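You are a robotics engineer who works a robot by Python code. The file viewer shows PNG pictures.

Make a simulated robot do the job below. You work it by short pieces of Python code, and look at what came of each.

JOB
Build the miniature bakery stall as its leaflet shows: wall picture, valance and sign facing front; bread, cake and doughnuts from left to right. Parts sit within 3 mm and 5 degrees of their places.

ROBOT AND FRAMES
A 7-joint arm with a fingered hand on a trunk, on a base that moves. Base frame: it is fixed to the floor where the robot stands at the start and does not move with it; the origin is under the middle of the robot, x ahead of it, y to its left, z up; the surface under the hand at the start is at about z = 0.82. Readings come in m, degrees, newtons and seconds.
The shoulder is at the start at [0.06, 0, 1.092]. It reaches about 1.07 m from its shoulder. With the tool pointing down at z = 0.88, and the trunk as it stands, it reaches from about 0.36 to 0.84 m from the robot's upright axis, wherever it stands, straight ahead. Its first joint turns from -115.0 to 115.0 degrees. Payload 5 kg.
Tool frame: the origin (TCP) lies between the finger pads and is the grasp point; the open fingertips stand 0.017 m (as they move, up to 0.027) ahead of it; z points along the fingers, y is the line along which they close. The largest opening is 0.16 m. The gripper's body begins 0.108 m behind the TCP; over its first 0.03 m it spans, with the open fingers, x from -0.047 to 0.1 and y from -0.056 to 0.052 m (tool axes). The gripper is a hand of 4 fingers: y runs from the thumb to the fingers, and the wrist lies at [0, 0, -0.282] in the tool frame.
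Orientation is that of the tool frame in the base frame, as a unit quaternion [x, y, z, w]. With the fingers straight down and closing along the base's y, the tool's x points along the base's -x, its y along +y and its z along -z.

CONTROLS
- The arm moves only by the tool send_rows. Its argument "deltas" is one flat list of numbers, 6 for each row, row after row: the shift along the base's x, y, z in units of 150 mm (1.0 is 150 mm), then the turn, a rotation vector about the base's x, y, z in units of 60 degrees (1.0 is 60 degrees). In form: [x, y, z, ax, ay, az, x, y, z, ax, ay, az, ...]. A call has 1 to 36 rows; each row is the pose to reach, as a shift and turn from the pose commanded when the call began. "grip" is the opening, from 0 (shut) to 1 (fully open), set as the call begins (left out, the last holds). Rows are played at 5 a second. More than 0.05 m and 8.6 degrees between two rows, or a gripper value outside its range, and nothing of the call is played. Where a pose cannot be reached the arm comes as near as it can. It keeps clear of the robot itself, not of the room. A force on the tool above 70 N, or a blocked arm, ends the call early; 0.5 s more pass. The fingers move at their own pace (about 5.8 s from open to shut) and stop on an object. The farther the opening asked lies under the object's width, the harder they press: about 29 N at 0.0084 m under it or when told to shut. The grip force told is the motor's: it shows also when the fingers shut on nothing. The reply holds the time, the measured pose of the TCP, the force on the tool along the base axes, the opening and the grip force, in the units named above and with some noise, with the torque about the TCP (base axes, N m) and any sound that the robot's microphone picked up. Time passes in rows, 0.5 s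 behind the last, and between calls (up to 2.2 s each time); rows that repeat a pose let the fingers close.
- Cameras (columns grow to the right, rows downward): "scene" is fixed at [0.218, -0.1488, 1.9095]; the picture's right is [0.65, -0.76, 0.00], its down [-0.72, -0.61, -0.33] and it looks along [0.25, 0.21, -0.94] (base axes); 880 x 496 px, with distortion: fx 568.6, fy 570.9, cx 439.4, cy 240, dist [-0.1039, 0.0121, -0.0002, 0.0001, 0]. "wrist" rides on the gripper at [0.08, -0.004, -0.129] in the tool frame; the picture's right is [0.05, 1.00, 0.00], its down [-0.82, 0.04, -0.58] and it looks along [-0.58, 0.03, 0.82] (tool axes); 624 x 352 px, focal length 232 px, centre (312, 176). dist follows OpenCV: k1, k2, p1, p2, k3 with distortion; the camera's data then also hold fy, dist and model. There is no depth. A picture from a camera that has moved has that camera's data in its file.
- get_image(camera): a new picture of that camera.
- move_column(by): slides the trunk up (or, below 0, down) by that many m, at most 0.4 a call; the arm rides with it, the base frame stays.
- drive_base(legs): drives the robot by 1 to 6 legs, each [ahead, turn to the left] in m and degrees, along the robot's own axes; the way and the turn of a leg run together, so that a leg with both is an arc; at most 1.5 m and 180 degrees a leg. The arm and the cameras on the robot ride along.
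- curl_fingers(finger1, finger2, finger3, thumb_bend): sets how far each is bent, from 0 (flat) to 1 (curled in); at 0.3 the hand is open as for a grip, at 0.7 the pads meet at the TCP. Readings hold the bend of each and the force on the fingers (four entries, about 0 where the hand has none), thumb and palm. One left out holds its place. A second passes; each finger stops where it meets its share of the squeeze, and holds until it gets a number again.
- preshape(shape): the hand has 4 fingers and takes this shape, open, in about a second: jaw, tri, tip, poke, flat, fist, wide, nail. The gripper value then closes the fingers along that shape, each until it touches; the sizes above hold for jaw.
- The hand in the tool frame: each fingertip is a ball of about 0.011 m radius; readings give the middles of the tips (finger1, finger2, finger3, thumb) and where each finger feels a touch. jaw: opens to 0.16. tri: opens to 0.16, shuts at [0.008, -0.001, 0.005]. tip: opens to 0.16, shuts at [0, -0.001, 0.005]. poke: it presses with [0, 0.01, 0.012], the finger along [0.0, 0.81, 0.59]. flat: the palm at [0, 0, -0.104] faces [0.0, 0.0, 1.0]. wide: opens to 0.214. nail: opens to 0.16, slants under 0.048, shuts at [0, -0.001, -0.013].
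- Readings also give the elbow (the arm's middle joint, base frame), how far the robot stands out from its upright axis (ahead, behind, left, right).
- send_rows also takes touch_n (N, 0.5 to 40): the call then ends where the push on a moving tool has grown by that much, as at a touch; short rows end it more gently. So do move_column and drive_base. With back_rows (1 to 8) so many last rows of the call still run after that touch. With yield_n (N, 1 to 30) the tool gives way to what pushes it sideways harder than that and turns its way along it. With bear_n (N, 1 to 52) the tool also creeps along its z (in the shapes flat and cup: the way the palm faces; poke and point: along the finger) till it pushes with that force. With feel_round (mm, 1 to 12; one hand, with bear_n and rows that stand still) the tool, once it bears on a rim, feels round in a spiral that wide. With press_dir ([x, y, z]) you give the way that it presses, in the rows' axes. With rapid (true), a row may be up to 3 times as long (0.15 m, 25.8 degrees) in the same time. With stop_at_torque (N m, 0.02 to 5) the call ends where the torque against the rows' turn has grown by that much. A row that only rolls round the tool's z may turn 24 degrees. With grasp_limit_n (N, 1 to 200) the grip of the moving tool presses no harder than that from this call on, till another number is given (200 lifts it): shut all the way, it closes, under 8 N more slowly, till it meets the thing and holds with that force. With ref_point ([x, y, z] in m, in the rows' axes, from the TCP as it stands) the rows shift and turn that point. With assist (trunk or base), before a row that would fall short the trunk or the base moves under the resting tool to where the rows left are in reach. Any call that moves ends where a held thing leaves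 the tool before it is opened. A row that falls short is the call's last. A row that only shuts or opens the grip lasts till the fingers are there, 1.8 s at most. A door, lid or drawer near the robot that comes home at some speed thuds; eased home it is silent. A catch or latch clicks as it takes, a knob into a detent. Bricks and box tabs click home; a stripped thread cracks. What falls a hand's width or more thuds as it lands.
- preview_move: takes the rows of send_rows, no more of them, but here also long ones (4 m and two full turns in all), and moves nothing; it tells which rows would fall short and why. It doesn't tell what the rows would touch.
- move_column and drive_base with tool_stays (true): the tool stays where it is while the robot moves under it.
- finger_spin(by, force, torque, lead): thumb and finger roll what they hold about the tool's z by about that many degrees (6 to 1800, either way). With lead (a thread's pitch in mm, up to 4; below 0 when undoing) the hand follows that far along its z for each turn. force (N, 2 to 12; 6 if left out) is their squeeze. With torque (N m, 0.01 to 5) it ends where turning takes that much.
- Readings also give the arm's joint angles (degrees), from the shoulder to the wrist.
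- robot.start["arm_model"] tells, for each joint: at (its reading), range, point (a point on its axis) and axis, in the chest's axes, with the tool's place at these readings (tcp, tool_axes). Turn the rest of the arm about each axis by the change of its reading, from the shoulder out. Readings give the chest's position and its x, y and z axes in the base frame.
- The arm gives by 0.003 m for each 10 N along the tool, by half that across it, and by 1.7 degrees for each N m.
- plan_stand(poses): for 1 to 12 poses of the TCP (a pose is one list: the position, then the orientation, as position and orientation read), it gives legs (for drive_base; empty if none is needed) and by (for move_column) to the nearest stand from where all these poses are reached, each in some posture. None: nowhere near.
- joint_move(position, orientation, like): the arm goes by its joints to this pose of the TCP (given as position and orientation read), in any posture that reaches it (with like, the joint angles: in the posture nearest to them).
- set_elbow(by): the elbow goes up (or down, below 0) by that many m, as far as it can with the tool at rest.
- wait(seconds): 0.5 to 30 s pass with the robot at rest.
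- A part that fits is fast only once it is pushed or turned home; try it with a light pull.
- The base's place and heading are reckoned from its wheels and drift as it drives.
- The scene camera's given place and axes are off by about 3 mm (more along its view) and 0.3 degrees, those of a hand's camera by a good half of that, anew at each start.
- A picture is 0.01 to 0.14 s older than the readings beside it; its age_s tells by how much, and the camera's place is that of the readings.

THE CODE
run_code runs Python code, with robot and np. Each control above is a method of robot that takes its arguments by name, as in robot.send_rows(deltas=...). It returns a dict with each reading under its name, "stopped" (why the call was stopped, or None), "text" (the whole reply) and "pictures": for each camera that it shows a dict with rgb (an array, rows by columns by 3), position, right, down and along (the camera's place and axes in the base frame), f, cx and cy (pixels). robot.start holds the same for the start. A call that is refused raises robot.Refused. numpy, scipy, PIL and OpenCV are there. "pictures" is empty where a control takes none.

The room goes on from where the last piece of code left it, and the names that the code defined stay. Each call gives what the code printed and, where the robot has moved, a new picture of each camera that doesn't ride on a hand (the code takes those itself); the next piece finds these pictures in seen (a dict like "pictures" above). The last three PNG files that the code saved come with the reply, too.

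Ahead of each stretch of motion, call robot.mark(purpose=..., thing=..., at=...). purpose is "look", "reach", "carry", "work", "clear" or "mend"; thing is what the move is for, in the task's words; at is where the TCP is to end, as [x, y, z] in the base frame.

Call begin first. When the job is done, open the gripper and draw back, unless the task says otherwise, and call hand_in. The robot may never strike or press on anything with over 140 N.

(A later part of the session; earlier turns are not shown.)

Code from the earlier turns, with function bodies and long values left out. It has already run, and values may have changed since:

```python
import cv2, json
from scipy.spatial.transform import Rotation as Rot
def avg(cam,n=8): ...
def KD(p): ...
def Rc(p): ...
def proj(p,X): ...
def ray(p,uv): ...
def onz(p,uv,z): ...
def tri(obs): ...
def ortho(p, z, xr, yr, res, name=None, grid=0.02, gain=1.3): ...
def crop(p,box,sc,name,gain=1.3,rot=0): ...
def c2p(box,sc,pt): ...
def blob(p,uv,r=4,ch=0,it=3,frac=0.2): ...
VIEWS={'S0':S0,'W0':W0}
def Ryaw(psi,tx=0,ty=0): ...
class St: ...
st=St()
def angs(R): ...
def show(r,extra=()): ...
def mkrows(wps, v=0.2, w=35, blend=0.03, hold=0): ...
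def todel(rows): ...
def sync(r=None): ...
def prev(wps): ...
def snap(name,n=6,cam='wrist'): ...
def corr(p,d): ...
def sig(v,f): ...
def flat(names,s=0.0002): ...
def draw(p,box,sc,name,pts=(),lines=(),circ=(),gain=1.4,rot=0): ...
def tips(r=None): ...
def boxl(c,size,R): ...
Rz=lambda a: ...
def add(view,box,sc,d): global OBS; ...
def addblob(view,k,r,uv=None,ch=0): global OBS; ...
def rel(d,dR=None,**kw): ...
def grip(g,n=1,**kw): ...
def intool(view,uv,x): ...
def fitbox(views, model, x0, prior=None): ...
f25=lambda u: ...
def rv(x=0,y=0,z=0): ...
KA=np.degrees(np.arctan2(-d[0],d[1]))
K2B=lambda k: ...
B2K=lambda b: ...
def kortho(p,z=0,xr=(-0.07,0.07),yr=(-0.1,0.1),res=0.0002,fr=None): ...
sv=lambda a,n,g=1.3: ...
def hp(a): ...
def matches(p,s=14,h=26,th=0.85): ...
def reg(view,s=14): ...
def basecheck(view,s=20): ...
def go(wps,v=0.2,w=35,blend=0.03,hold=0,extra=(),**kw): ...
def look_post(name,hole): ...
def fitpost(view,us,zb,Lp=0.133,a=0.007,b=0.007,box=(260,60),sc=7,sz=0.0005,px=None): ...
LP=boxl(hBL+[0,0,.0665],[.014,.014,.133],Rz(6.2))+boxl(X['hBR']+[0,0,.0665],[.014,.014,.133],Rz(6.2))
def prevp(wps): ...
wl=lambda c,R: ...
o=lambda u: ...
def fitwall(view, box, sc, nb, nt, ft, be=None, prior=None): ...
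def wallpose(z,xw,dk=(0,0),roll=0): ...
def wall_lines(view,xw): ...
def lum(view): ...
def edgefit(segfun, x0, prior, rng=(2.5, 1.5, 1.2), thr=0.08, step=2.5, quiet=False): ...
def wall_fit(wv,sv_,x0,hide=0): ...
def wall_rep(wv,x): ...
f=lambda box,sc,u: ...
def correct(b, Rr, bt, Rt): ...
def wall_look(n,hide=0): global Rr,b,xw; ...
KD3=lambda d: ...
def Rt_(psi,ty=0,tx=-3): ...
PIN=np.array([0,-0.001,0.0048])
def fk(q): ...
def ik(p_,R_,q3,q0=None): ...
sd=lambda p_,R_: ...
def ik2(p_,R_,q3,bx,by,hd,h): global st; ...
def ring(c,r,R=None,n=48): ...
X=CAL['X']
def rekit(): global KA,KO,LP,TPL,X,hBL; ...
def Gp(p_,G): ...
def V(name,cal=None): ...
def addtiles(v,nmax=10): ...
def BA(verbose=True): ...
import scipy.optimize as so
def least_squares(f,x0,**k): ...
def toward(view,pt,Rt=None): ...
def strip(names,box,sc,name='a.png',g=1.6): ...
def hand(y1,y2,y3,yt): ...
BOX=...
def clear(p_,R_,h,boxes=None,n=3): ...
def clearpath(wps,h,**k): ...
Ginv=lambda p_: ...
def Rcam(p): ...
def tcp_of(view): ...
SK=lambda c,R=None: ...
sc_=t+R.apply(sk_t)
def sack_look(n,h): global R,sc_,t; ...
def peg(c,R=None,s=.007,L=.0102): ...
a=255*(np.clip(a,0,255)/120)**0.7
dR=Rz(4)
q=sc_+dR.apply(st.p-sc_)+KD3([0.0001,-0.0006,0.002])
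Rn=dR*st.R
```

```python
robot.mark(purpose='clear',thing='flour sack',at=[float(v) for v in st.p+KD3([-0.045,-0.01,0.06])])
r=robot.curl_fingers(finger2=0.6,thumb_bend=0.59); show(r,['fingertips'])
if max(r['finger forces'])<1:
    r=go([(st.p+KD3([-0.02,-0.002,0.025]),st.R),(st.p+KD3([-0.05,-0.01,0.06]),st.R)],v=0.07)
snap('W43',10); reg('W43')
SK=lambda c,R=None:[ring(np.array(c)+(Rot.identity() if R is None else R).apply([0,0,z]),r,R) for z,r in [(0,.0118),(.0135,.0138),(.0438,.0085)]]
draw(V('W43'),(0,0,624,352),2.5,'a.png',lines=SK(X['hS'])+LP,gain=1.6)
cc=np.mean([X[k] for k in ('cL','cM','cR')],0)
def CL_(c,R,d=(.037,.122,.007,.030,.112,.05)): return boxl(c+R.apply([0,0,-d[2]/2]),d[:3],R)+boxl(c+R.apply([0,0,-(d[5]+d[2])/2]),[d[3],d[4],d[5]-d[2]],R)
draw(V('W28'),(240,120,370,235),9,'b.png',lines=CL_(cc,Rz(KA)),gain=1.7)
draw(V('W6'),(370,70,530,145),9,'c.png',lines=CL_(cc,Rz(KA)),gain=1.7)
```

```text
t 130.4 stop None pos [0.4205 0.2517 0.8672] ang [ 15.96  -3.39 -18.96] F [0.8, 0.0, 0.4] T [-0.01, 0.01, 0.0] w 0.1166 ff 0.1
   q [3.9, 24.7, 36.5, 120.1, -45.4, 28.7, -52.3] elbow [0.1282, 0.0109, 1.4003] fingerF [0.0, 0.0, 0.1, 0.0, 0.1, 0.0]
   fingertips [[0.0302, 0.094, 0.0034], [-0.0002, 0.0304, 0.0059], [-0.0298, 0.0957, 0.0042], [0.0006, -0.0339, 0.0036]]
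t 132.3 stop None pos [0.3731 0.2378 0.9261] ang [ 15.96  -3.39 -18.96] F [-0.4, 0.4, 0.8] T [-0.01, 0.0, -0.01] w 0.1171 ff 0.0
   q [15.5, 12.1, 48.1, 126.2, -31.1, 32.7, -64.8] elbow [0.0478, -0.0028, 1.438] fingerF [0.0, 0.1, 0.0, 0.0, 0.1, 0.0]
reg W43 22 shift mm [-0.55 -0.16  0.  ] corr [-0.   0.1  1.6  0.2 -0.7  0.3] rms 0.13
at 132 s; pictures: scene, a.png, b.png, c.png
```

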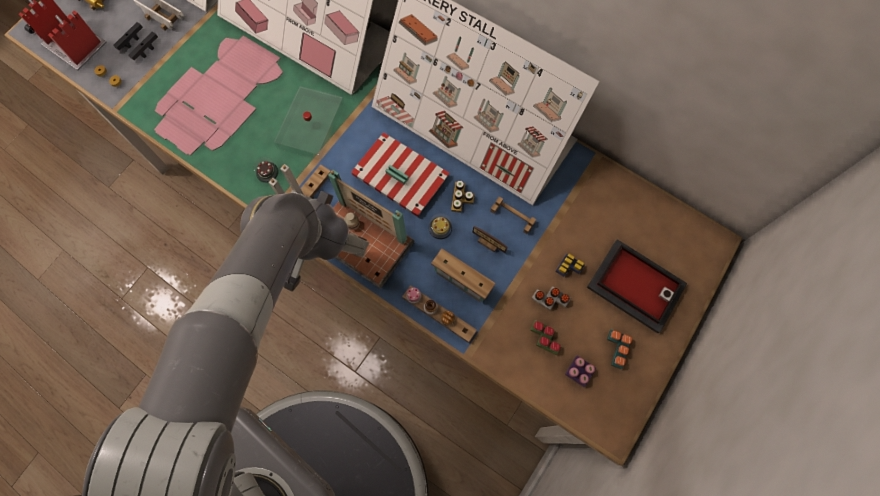

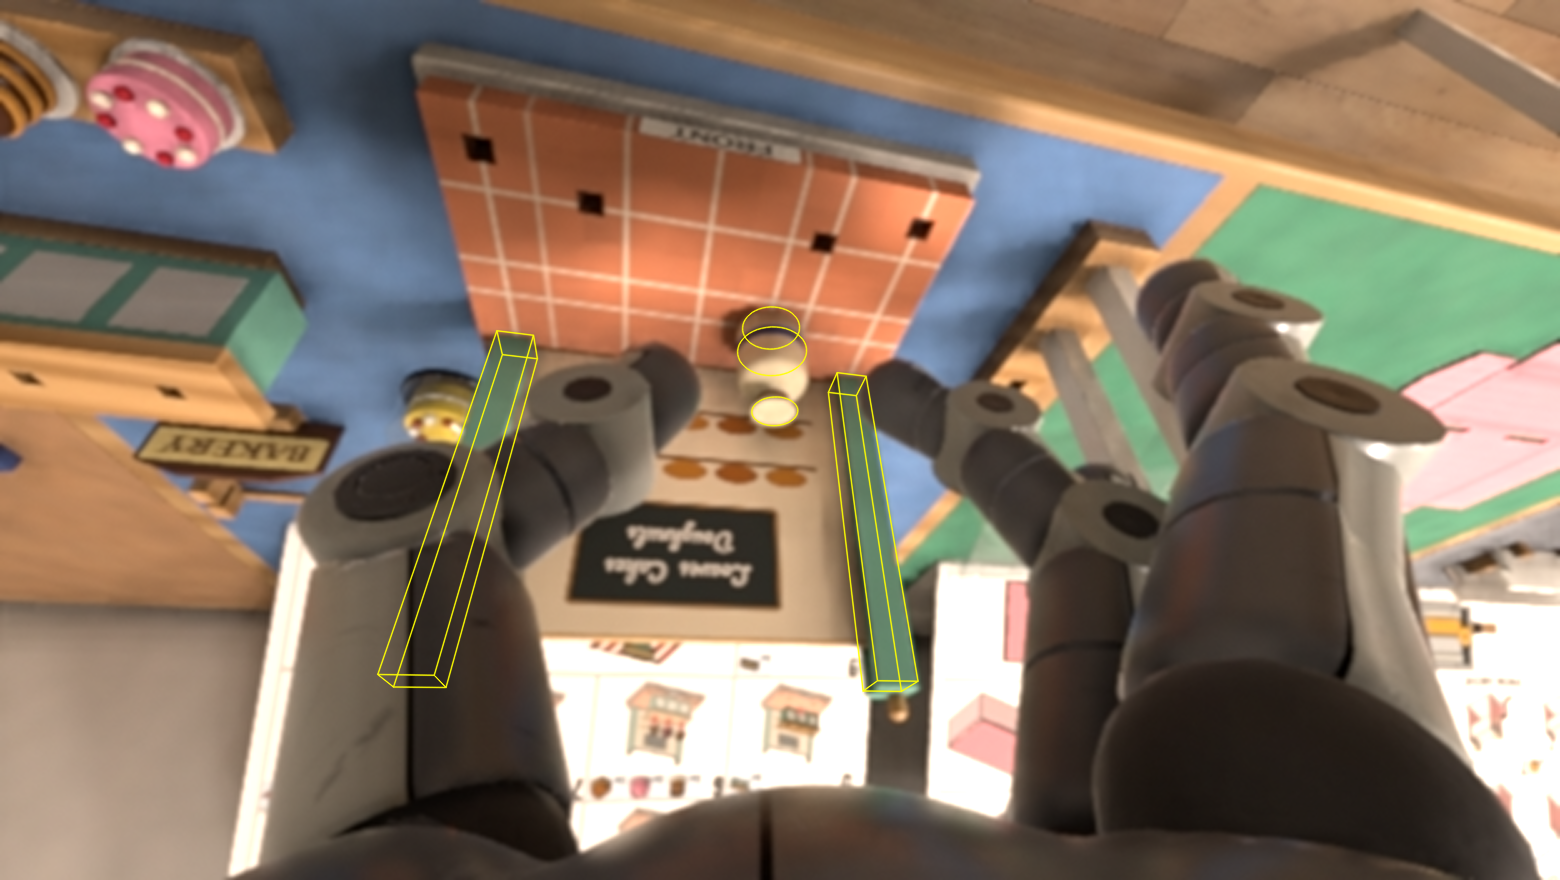

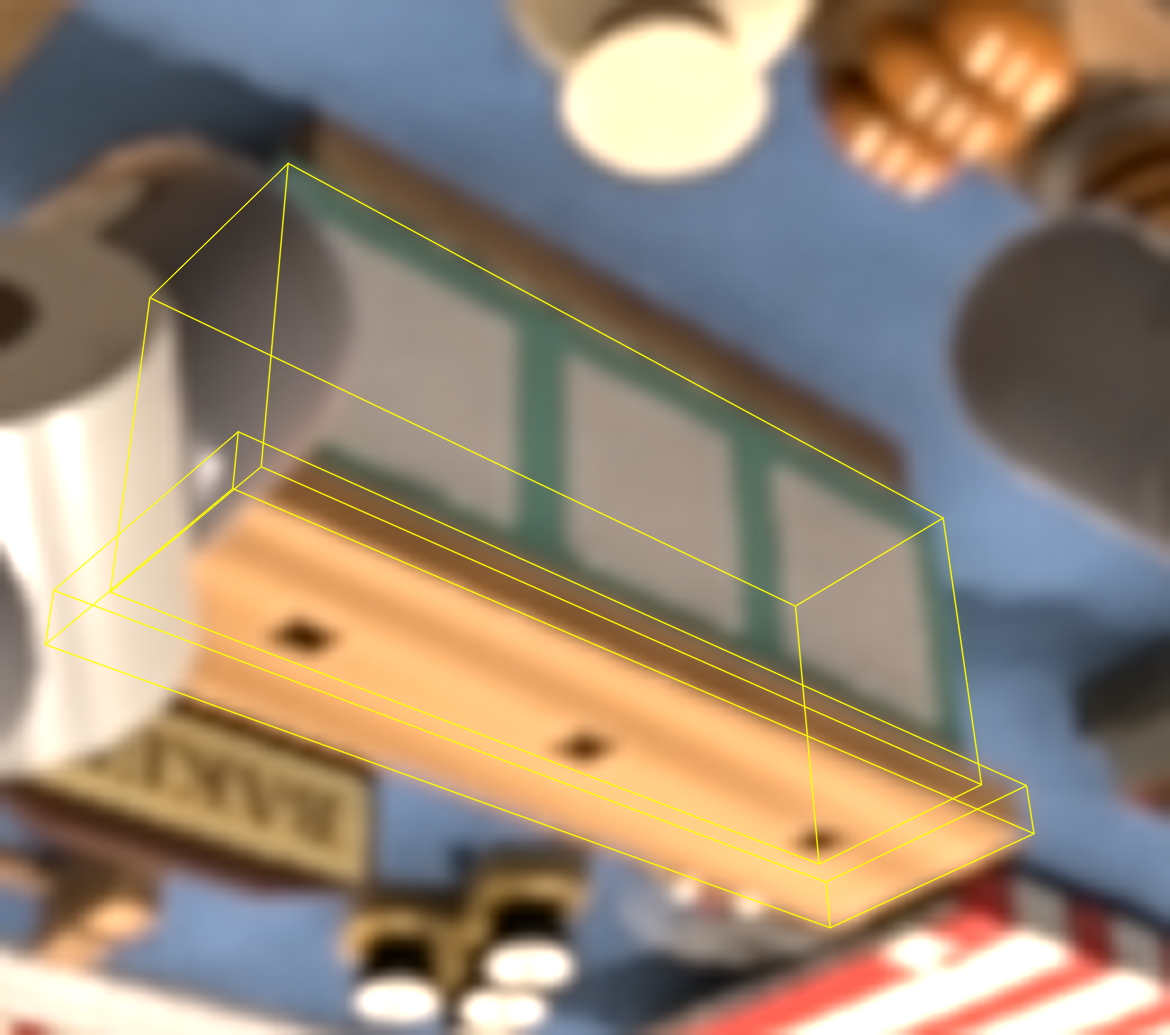

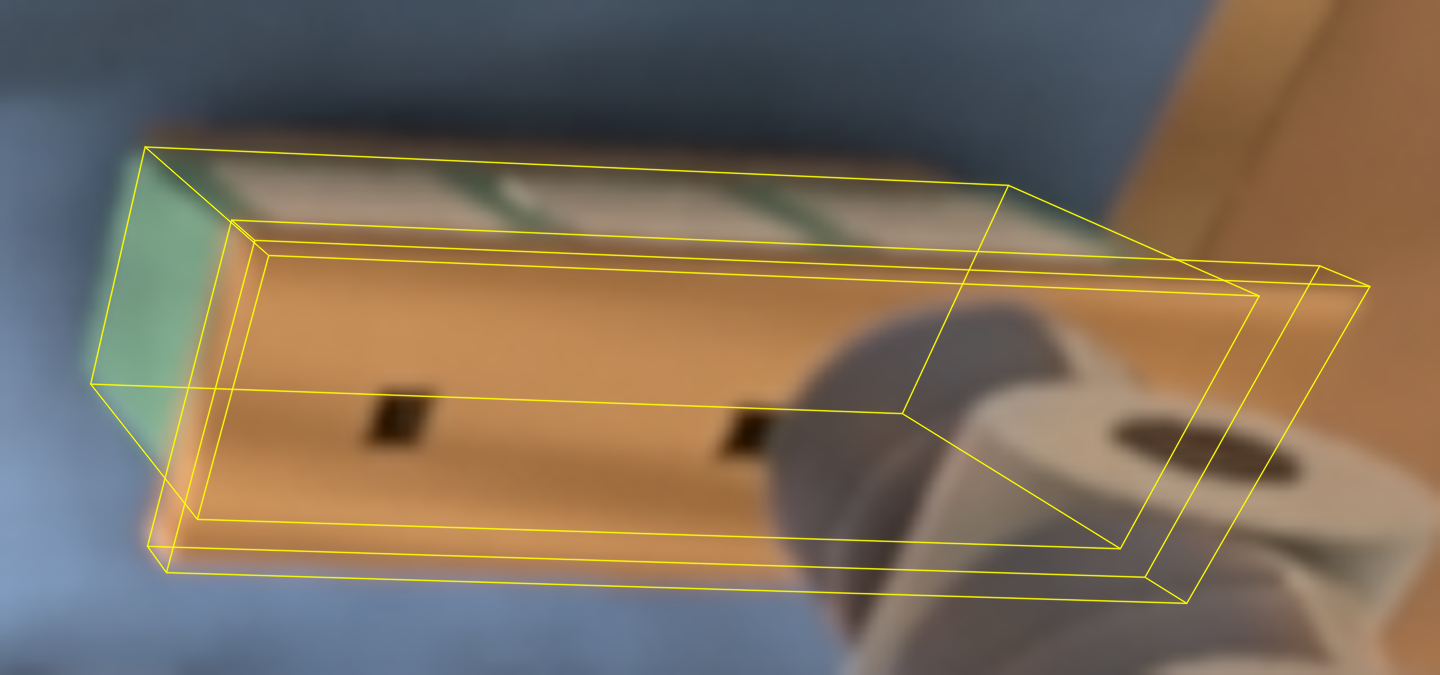

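```python
def csegs(x,views):
    c=x[:3]; R=Rot.from_rotvec(x[3:6]); a,b_,t_,a2,b2,h=x[6:12]; T=lambda *m:c+R.apply(m); S=[]
    E={'tf':lambda y0,y1:(T(-a,y0,0),T(-a,y1,0)),'tb':lambda y0,y1:(T(a,y0,0),T(a,y1,0)),'sf':lambda y0,y1:(T(-a,y0,-t_),T(-a,y1,-t_)),'sb':lambda y0,y1:(T(a,y0,-t_),T(a,y1,-t_)),
       'bf':lambda y0,y1:(T(-a2,y0,-h),T(-a2,y1,-h)),'bb':lambda y0,y1:(T(a2,y0,-h),T(a2,y1,-h)),'tl':lambda x0,x1:(T(x0,b_,0),T(x1,b_,0)),'tr':lambda x0,x1:(T(x0,-b_,0),T(x1,-b_,0)),
       'bl':lambda x0,x1:(T(x0,b2,-h),T(x1,b2,-h)),'vfl':lambda z0,z1:(T(-a2,b2,z0),T(-a2,b2,z1)),'vfr':lambda z0,z1:(T(-a2,-b2,z0),T(-a2,-b2,z1)),'vbl':lambda z0,z1:(T(a2,b2,z0),T(a2,b2,z1))}
    return [(v,)+E[e](u0,u1) for v,e,u0,u1 in views]
vs=[('S16','tf',-.055,.055),('S16','tb',-.055,.055),('S16','tl',-.014,.014),('S16','tr',-.014,.014),('W28','tf',-.05,.055),('W28','sf',-.045,.04),('W28','bf',-.05,.05),('W28','vfl',-.045,-.015),
 ('W6','tf',0,.055),('W6','bl',-.012,.012),('W43','tf',0,.055),('W43','sf',0,.05),('W43','bf',0,.05),('W43','bl',-.012,.012),('W43','vbl',-.045,-.015),('W43','vfl',-.045,-.015),('W5','tb',.03,.055),('W13','tb',0,.055),('W13','vbl',-.045,-.018)]
x0=np.r_[cc,0,0,np.radians(KA),.018,.061,.0095,.015,.058,.049]
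xc=edgefit(lambda x:csegs(x,vs),x0,lambda x:(x-x0)/np.r_[.001,.001,.001,.002,.002,.01,[.003]*6]); print(B2K(xc[:3]),np.degrees(xc[3:6]),xc[6:])
Rc_=Rt_(KA,-4,-1); gc=Ginv(np.r_[xc[:2],xc[2]-0.005]-Rc_.apply([0,-0.0005,0.008]))
robot.mark(purpose='reach',thing='counter',at=[float(v) for v in gc])
wps=[(K2B([-0.04,-0.10,0.095]),Rt_(KA+4,-12,-2)),(K2B([-0.025,-0.222,0.09]),Rc_),(gc+[0,0,0.04],Rc_),(gc+[0,0,0.027],Rc_)]
hc=hand(.124,.08,.124,-.083); print(clearpath(wps+[(gc,Rc_)],hc,n=5))
```

```text
edges 0:23/-0.1 1:23/-0.0 2:5/0.0 3:5/0.1 4:32/0.1 5:25/-0.2 6:20/0.2 7:4/0.1 8:6/-0.9 9:8/-0.3 10:31/-0.1 11:27/0.1 12:19/0.1 13:8/-1.1 14:10/0.1 15:11/0.2 16:3/-0.3 17:22/-0.0 18:6/-0.7
[ 0.0441 -0.2157  0.0391] [-0.0045  0.0516  5.5492] [0.0176 0.0611 0.0117 0.0141 0.0562 0.0534]
[(-0.3, ('w2', 'f3')), (3.6, ('pBR', 'f3')), (7.5, ('counter', 'th')), (14.4, ('wall', 'f3'))]
at 132 s; pictures: none, as the robot has not moved
```

```python
Rc_=Rt_(5.8,-4,-1)
wps=[(K2B([-0.04,-0.10,0.095]),Rt_(KA+4,-12,-2)),(K2B([-0.03,-0.234,0.09]),Rc_),(gc+KD3([0,-0.014,0.042]),Rc_),(gc+[0,0,0.028],Rc_)]
print(clearpath(wps[1:]+[(gc,Rc_)],hc,n=5)); t=robot.preview_move(deltas=todel(wps+[(gc,Rc_)]))['text']; print(t)
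if t.startswith('every'):
    r=go(wps,v=[0.11,0.11,0.08,0.04],grip=0.14/0.16,extra=['fingertips','shape'])
    snap('W44',10); reg('W44')
    draw(V('W44'),(0,0,624,352),2.5,'a.png',lines=CL_(xc[:3],Rot.from_rotvec(xc[3:6]),(.0355,.122,.011,.03,.115,.05)),gain=1.5)
```

```text
[(-0.3, ('w2', 'f3')), (7.5, ('counter', 'th')), (14.9, ('pBR', 'f3')), (20.4, ('counter', 'f2'))]
every row is in reach
fingertips at the last pose, as now bent (base frame): [[0.437, 0.1, 0.881], [0.474, 0.04, 0.88], [0.497, 0.107, 0.885], [0.48, -0.024, 0.881]]
t 136.9 stop None pos [0.4769 0.0088 0.9123] ang [ 6.12 -1.04 -4.07] F [-0.6, 0.2, 0.3] T [0.0, -0.02, 0.02] w 0.1404 ff 0.0
   q [30.5, 27.4, 38.2, 105.2, -35.8, 58.6, -95.2] elbow [0.1271, -0.0839, 1.3894] fingerF [0.0, 0.1, 0.0, 0.0, 0.0, 0.0]
   fingertips [[0.0305, 0.125, -0.0151], [0.0, 0.0808, 0.0074], [-0.0304, 0.1246, -0.0149], [0.0001, -0.0831, 0.0046]]
   shape tip
reg W44 12 shift mm [-0.74 -0.21  0.  ] corr [ 0.1  0.5  0.3 -0.3 -0.1  0.5] rms 0.14
at 137 s; pictures: scene, a.png
```

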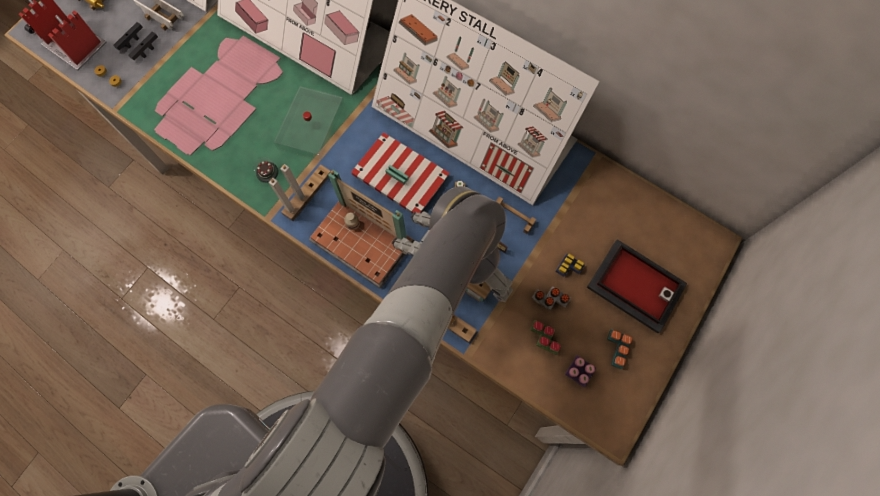

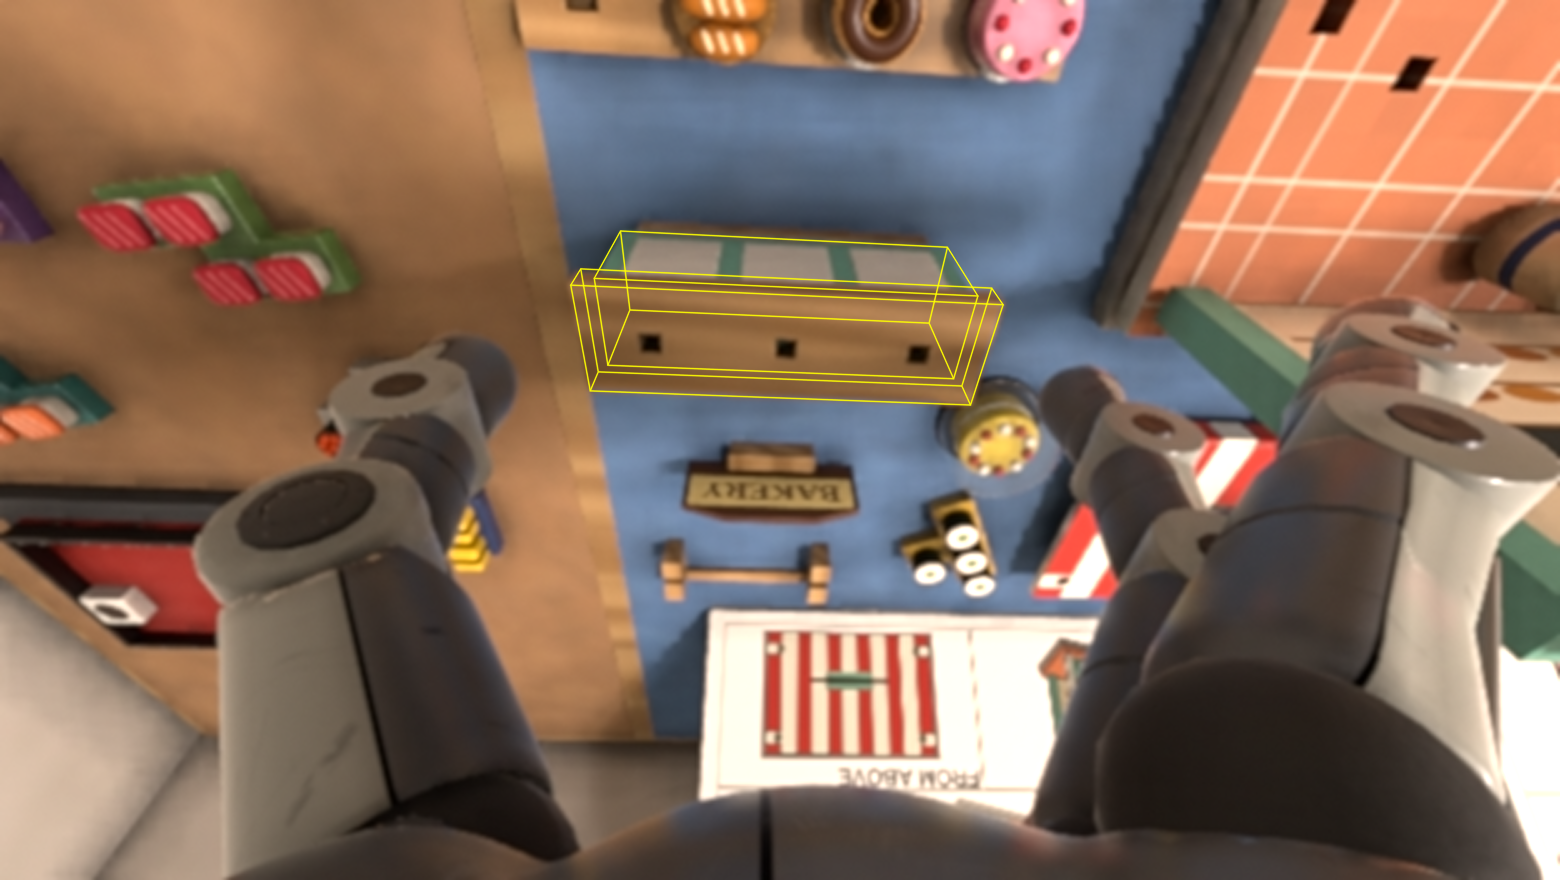

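```python
t,R=tcp_of('W44'); pt=np.r_[xc[:2],xc[2]-0.0052]-R.apply([0,-0.0005,0.0058]); pn,_=toward('W44',pt); print(pn-st.p)
r=go([(pn,st.R)],v=0.04,grip=0.134/0.16)
snap('W45',10); reg('W45'); t,R=tcp_of('W45'); o_=R.inv().apply(xc[:3]-t); print('slab top in tool',o_,st.last['fingertips'])
draw(V('W45'),(160,70,470,230),5,'a.png',lines=CL_(xc[:3],Rot.from_rotvec(xc[3:6]),(.0355,.122,.011,.03,.115,.05)),gain=1.5)
if abs(o_[2]-0.0005)<0.002 and abs(o_[0])<0.003:
    r=grip(0,1,grasp_limit_n=14); print(r.get('touch')); snap('W46',8); reg('W46')
    crop(VIEWS['W46'],(160,70,470,230),5,'b.png',1.5)
```

```text
[ 0.0009  0.0024 -0.0284]
t 138.5 stop None pos [0.4768 0.0118 0.8845] ang [ 6.12 -1.04 -4.07] F [-0.3, 0.0, 0.1] T [0.0, 0.01, -0.02] w 0.1333 ff 0.1
   q [29.1, 29.8, 36.8, 106.4, -36.7, 54.8, -92.3] elbow [0.1406, -0.0869, 1.3825] fingerF [0.1, 0.0, 0.0, 0.0, 0.1, 0.0]
reg W45 10 shift mm [0.28 0.48 0.  ] corr [-0.4  0.  -0.1  1.1  0.2 -0.5] rms 0.15
slab top in tool [-0.0007 -0.0004  0.0004] [[0.0305, 0.125, -0.0151], [-0.0001, 0.0775, 0.0055], [-0.0299, 0.1249, -0.0146], [-0.0001, -0.0801, 0.0034]]
t 140.0 stop None pos [0.4768 0.0122 0.8848] ang [ 6.12 -1.04 -4.07] F [-0.2, 0.4, -0.5] T [0.03, 0.0, 0.05] w 0.1153 ff 14.7
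   q [29.1, 29.8, 36.9, 106.4, -36.7, 54.8, -92.3] elbow [0.1384, -0.0885, 1.3815] fingerF [0.1, 14.2, 0.1, 0.1, 13.4, 0.0]
   fingertips [[0.0299, 0.1145, -0.0066], [-0.0005, 0.0663, 0.0052], [-0.0304, 0.1146, -0.0076], [0.0006, -0.0719, 0.0042]]
[None, [0.0006, 0.0597, 0.0061], None, [-0.0004, -0.0632, 0.0032]]
reg W46 10 shift mm [0.14 0.63 0.  ] corr [-0.4  0.   0.1  0.8 -0.  -0.6] rms 0.15
at 140 s; pictures: scene, a.png, b.png
```

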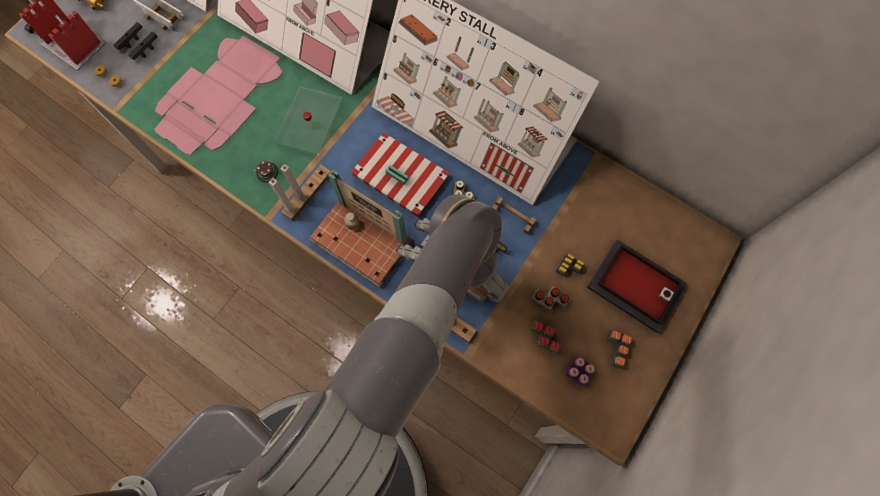

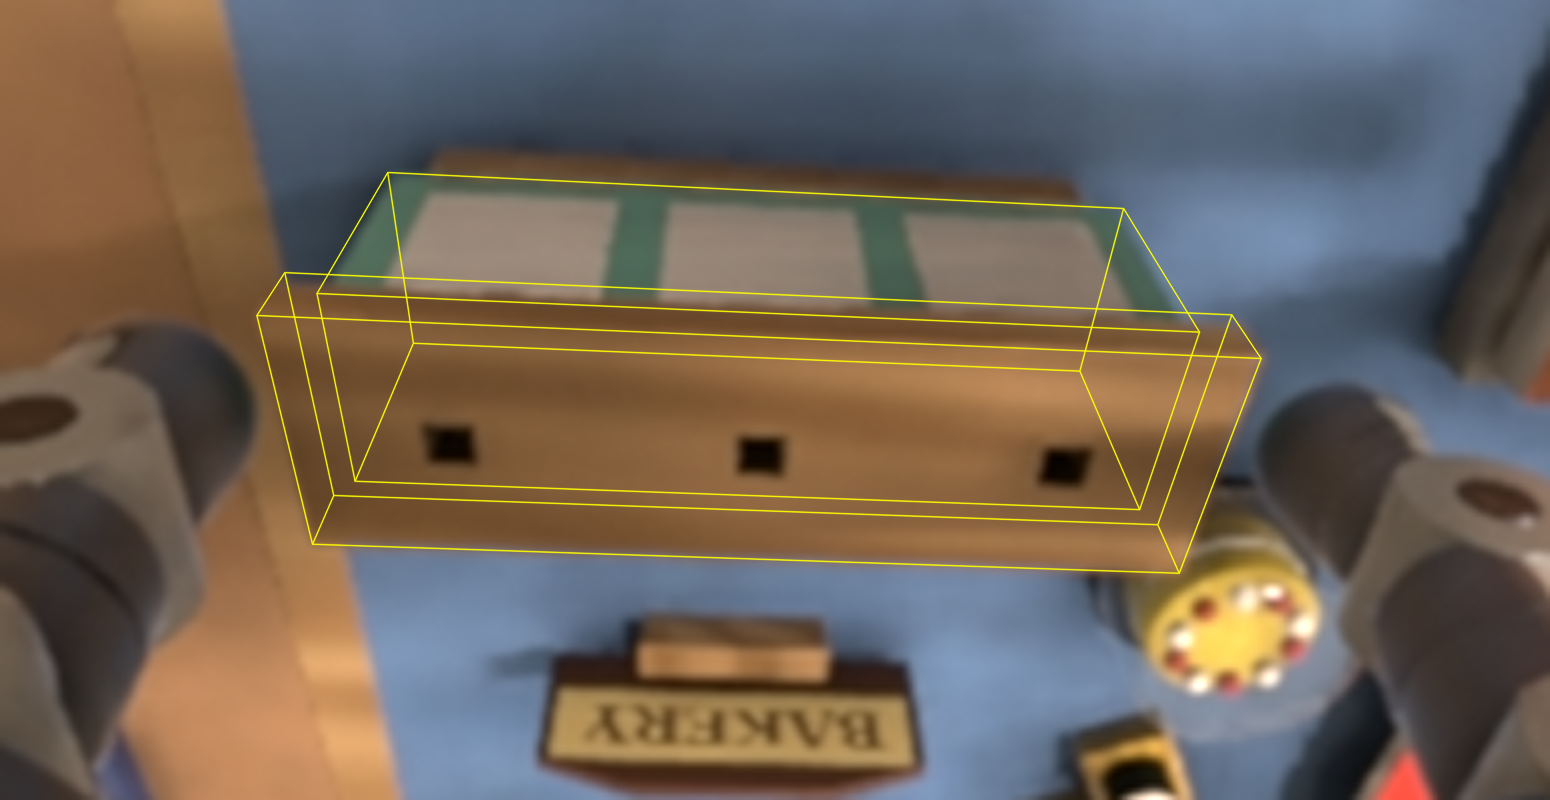

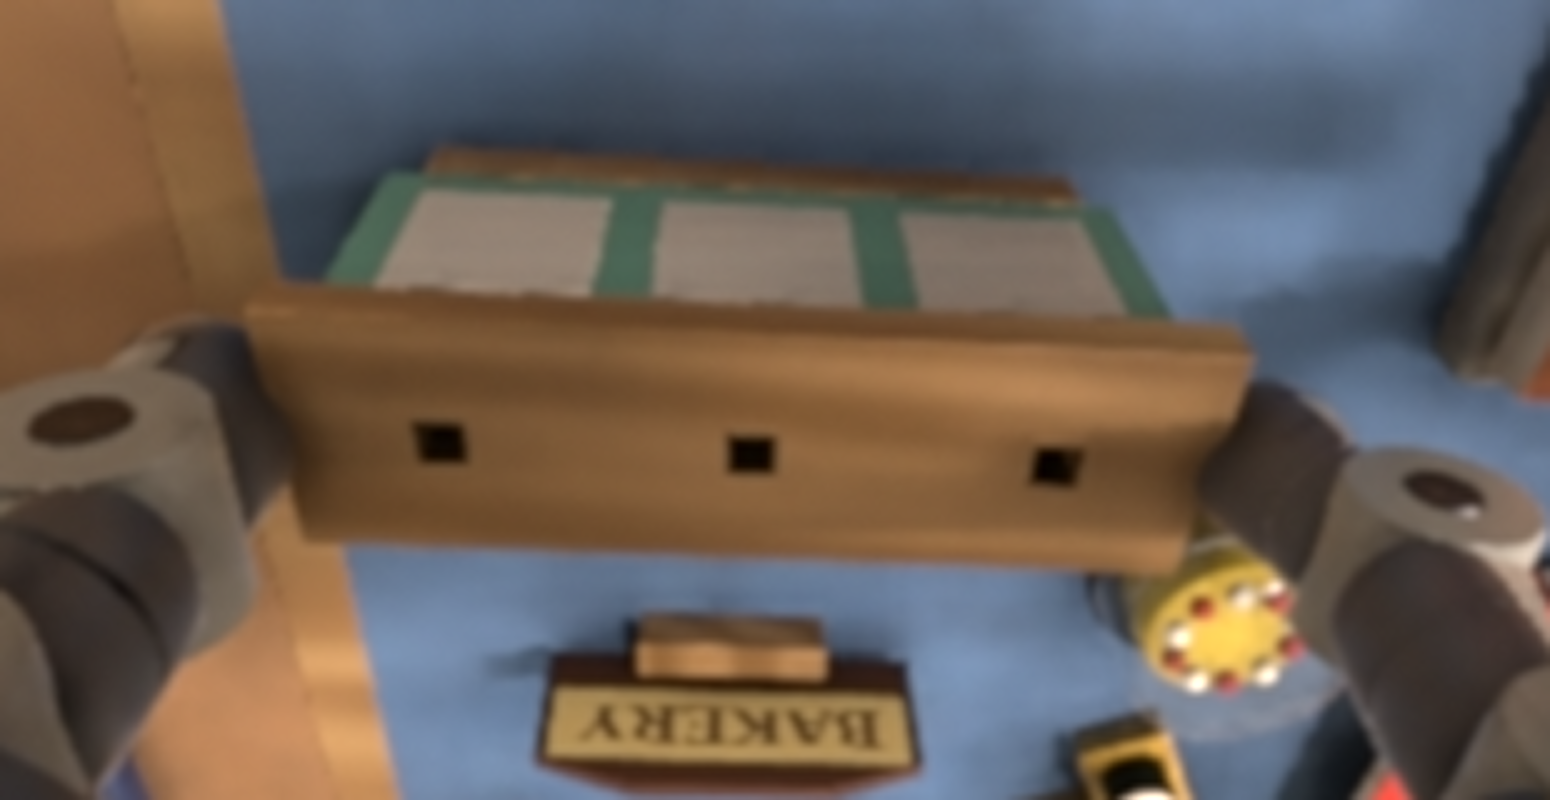

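```python
def onplane(p,uv,P0,n):
    d=ray(p,uv); return p['position']+d*(((P0-p['position'])@n)/(d@n))[:,None]
def gimg(view):
    p=VIEWS[view]
    if 'g' not in p: p['g']=cv2.resize(np.log(p['rgbf']@np.array([.299,.587,.114],np.float32)+12).astype(np.float32),None,fx=4,fy=4,interpolation=cv2.INTER_CUBIC)
    return p['g']
def pmatch(ref,uv,new,h=5,s=6,uv2=None):
    u,v=np.round((np.array(uv)+.5)*4-.5).astype(int); u2,v2=(u,v) if uv2 is None else np.round((np.array(uv2)+.5)*4-.5).astype(int); H,S=h*4,s*4
    c=cv2.matchTemplate(gimg(new)[v2-H-S:v2+H+S+1,u2-H-S:u2+H+S+1],gimg(ref)[v-H:v+H+1,u-H:u+H+1],cv2.TM_CCOEFF_NORMED); _,m,_,(i,j)=cv2.minMaxLoc(c)
    if not(0<i<2*S and 0<j<2*S): return np.array(uv),0
    di=i-S+.5*(c[j,i-1]-c[j,i+1])/(c[j,i-1]-2*m+c[j,i+1]); dj=j-S+.5*(c[j-1,i]-c[j+1,i])/(c[j-1,i]-2*m+c[j+1,i])
    return np.array(uv)+[(di+u2-u)/4,(dj+v2-v)/4],m
class Held:
    # a part whose pose (c,R) is known in view ref, with feature points pts (base frame)
    def __init__(s,ref,c,R,pts,h=5,sp=(.001,.002,.001,.02,.05,.02)):
        s.ref=ref; t,Rt=tcp_of(ref); s.c=Rt.inv().apply(c-t); s.R=Rt.inv()*R; s.P=Rt.inv().apply(np.array(pts)-t); s.uv=proj(V(ref),pts); s.h=h; s.sp=np.array(sp)
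    def pose(s,view,th=0.8,srch=6):
        m=[pmatch(s.ref,u,view,s.h,srch) for u in s.uv]; ok=np.array([k[1]>th for k in m]); uv=np.array([k[0] for k in m])[ok]; t,Rt=tcp_of(view); p=V(view)
        T=lambda x,Q:t+Rt.apply(PIN+x[:3]+Rot.from_rotvec(x[3:]).apply(Q-PIN))
        f=lambda x:np.r_[((proj(p,T(x,s.P[ok]))-uv)/0.15).ravel() if ok.any() else [],x/s.sp]
        r=so.least_squares(f,np.zeros(6),loss='soft_l1',x_scale=1e-3); x=r.x
        print('track',ok.sum(),'/',len(ok),'slip mm',np.round(x[:3]*1e3,1),'deg',np.round(np.degrees(x[3:]),1),'rms',round(np.std(r.fun[:-6])*.15,2))
        return T(x,s.c),Rt*Rot.from_rotvec(x[3:])*s.R
p=V('W45'); Rcn=Rot.from_rotvec(xc[3:6]); bx=(160,70)
hs=onz(p,[blob(VIEWS['W45'],c2p(bx,5,u),9) for u in [(450,444),(761,455),(1064,467)]],xc[2]); print(B2K(hs),np.linalg.norm(hs[0]-hs[2]))
c0=hs.mean(0); d=hs[2]-hs[0]; Rcn=Rz(np.degrees(np.arctan2(-d[0],d[1]))); print(Rcn.as_rotvec(degrees=True))
pc=onplane(p,[c2p(bx,5,u) for u in [(428,192),(619,201),(667,203),(856,211),(904,214),(1088,222)]],c0+Rcn.apply([-.0155,0,0]),Rcn.apply([1,0,0])); print(Rcn.inv().apply(pc-c0))
HC=Held('W45',c0,Rcn,np.r_[hs,pc],h=7)
cm=(X['hCL']+X['hCR'])/2
robot.mark(purpose='carry',thing='counter',at=[float(v) for v in cm+[0,0,0.049]])
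r=go([(st.p+KD3([0,0.0006,0.013]),st.R),(st.p+KD3([0,0.0006,0.046]),st.R)],v=[0.02,0.06],extra=['touch'])
snap('W47',8); reg('W47'); c1,R1=HC.pose('W47'); crop(VIEWS['W47'],(160,30,470,230),5,'b.png',1.5)
```

```text
[[ 0.0438 -0.2559  0.0391]
 [ 0.0439 -0.2156  0.0391]
 [ 0.0442 -0.1753  0.0391]] 0.08058927413369775
[0.     0.     5.6795]
[[-0.0155 -0.0498 -0.0425]
 [-0.0155 -0.0215 -0.0424]
 [-0.0155 -0.0143 -0.0425]
 [-0.0155  0.0142 -0.0427]
 [-0.0155  0.0215 -0.0424]
 [-0.0155  0.0499 -0.0426]]
t 142.0 stop None pos [0.477  0.0124 0.9307] ang [ 6.12 -1.16 -4.08] F [0.2, -0.4, -1.5] T [0.01, -0.01, 0.0] w 0.1221 ff 13.7
   q [30.6, 26.0, 38.6, 104.3, -35.1, 61.0, -96.8] elbow [0.1178, -0.0818, 1.3971] fingerF [0.1, 13.1, 0.0, 0.0, 13.1, 0.0]
   touch [None, [-0.0003, 0.0594, 0.0061], None, [-0.0002, -0.063, 0.0034]]
reg W47 13 shift mm [ 0.92 -0.2   0.  ] corr [-0.2 -0.1 -0.7  1.8  0.7 -0.3] rms 0.12
track 6 / 9 slip mm [ 0.1 -1.2 -1. ] deg [ 0.7 -0.3  0.3] rms 0.2
at 142 s; pictures: scene, b.png
```

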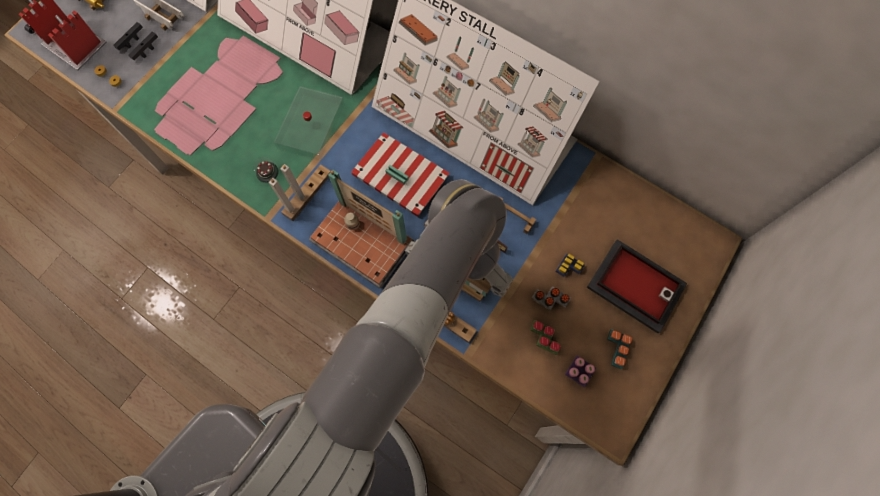

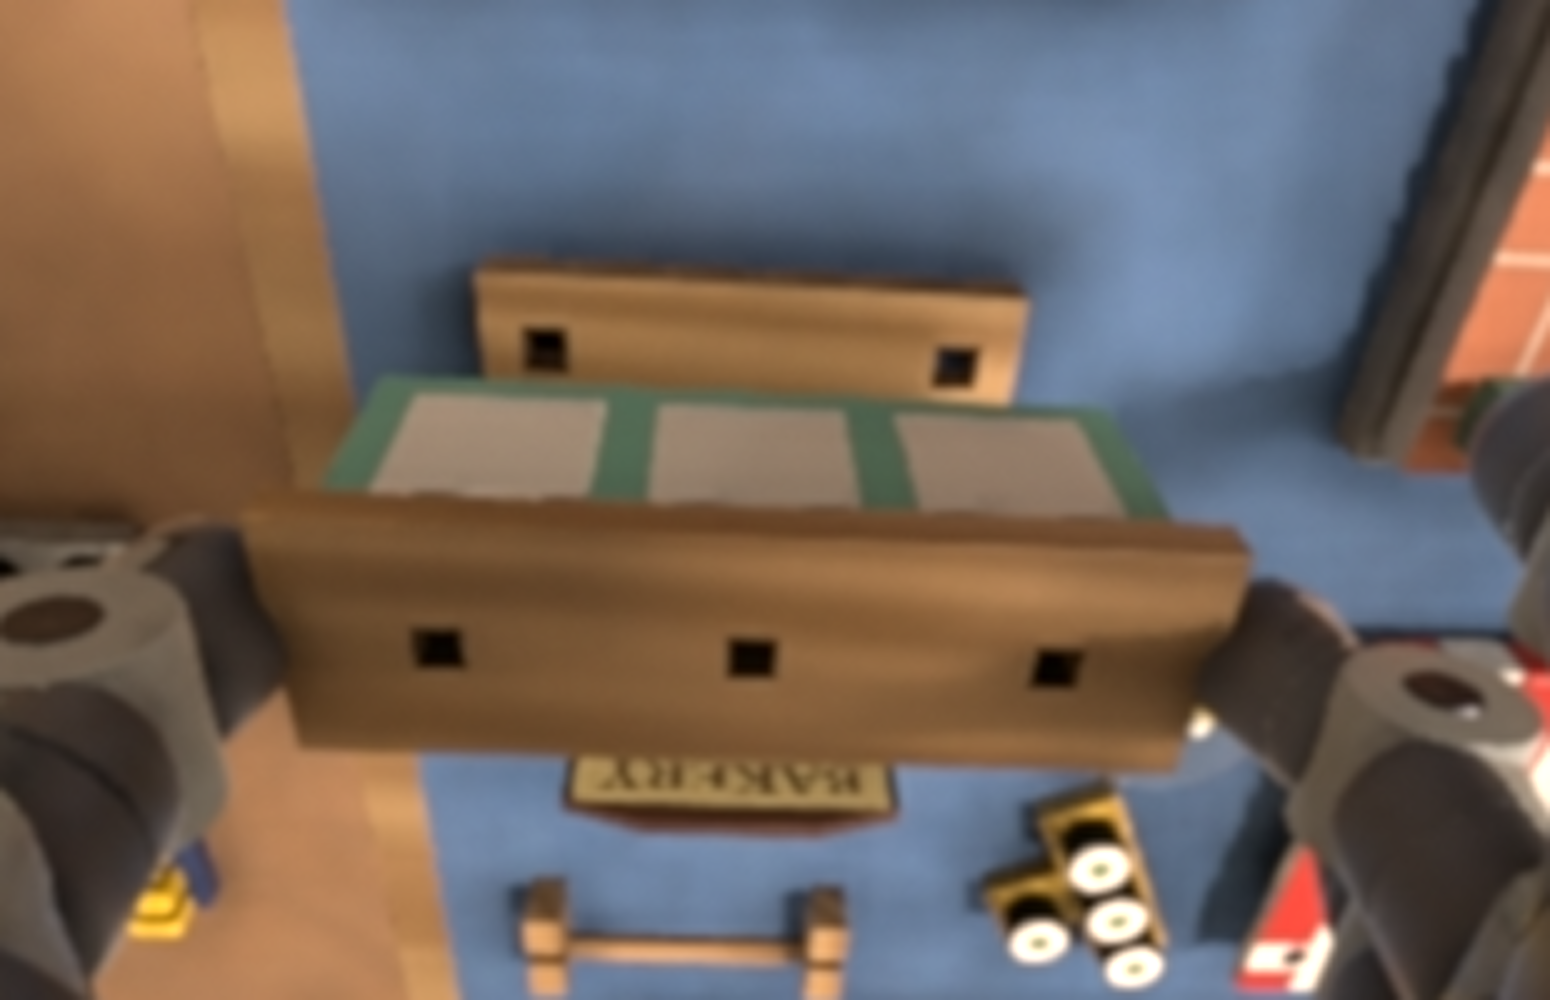

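```python
for z in (0.8345,0.8364): print(z,B2K(onz(V('W47'),[blob(VIEWS['W47'],c2p((160,30),5,u),8) for u in [(546,348),(956,367)]],z)))
def pose(s,view,th=0.8,srch=6):
    hs_=s.h if hasattr(s.h,'__len__') else [s.h]*len(s.uv)
    m=[pmatch(s.ref,u,view,h_,srch) for u,h_ in zip(s.uv,hs_)]; ok=np.array([k[1]>th for k in m]); uv=np.array([k[0] for k in m])[ok]; t,Rt=tcp_of(view); p=V(view)
    T=lambda x,Q:t+Rt.apply(PIN+x[:3]+Rot.from_rotvec(x[3:]).apply(Q-PIN))
    f=lambda x:np.r_[((proj(p,T(x,s.P[ok]))-uv)/0.15).ravel() if ok.any() else [],x/s.sp]
    r=so.least_squares(f,np.zeros(6),loss='soft_l1',x_scale=1e-3); x=r.x
    print('track',ok.sum(),'/',len(ok),'slip mm',np.round(x[:3]*1e3,1),'deg',np.round(np.degrees(x[3:]),1),'rms',round(np.std(r.fun[:-6])*.15,2))
    return T(x,s.c),Rt*Rot.from_rotvec(x[3:])*s.R
Held.pose=pose; HC.h=[7]*3+[2]*6
c1,R1=HC.pose('W47'); CH=0.0485
pn,Rn=correct(c1,R1,cm+[0,0,CH+0.014],Rz(KA))
del BOX['counter']; BOX['sack']=((.0141,.03,.022),(.028,.028,.044))
wps=[(np.r_[K2B([-0.035,-0.205,0])[:2],st.p[2]+0.003],Rn),(np.r_[K2B([-0.037,-0.01,0])[:2],pn[2]+0.018],Rn),(pn+[0,0,0.008],Rn),(pn,Rn)]
print(clearpath(wps,hand(.096,.067,.096,-.072)))
r=go(wps,v=[0.09,0.11,0.03,0.02],extra=['touch'])
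def cnt_look(n):
    global c1,R1
    v='W%d'%n; snap(v,10); reg(v); c1,R1=HC.pose(v); snap('S%d'%n,6,'scene')
    print('peg tips - holes mm',[np.round((B2K(c1+R1.apply([0,s*.04,-CH-.009]))-B2K(X[k]))*1e3,1) for s,k in ((1,'hCL'),(-1,'hCR'))],'rot',np.round((R1*Rz(-KA)).as_rotvec(degrees=True),2))
    L=CL_(c1,R1,(.0355,.122,.0105,.03,.114,CH)); draw(V(v),(160,30,470,230),5,'a.png',lines=L,pts=[X['hFL'],X['hFR']],gain=1.6)
    draw(V('S%d'%n),(300,190,410,290),8,'b.png',lines=L,gain=1.6)
cnt_look(48)
```

```text
0.8345 [[ 0.0431 -0.255  -0.01  ]
 [ 0.0422 -0.1761 -0.01  ]]
0.8364 [[ 0.0423 -0.2547 -0.0081]
 [ 0.0414 -0.1765 -0.0081]]
track 9 / 9 slip mm [ 0.1 -1.2 -0.8] deg [0.5 0.3 0.2] rms 0.14
[(22.6, ('pBR', 'f3')), (25.1, ('pBL', 'f3')), (31.6, ('wall', 'f3')), (32.2, ('sack', 'f3'))]
t 146.3 stop None pos [0.38   0.2208 0.9078] ang [ 6.6  -1.59 -4.34] F [0.5, -0.5, -0.3] T [0.04, -0.01, 0.01] w 0.1221 ff 14.1
   q [11.7, 22.7, 44.6, 114.5, -36.7, 54.0, -65.7] elbow [0.1123, -0.0059, 1.4085] fingerF [0.1, 13.1, 0.0, 0.0, 13.1, 0.1]
   touch [None, [-0.0003, 0.0591, 0.0051], None, [-0.0002, -0.0634, 0.0037]]
reg W48 2 shift mm [-0.45  1.41  0.  ] corr [-0.9  0.3 -0.2 -0.6 -1.7 -1.4] rms 0.05
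track 9 / 9 slip mm [ 0.1 -1.2 -0.8] deg [0.5 0.2 0.1] rms 0.15
peg tips - holes mm [array([0.5, 0.6, 6.3]), array([0.4, 0.6, 6.6])] rot [-0.14 -0.31 -0.03]
at 146 s; pictures: scene, a.png, b.png
```

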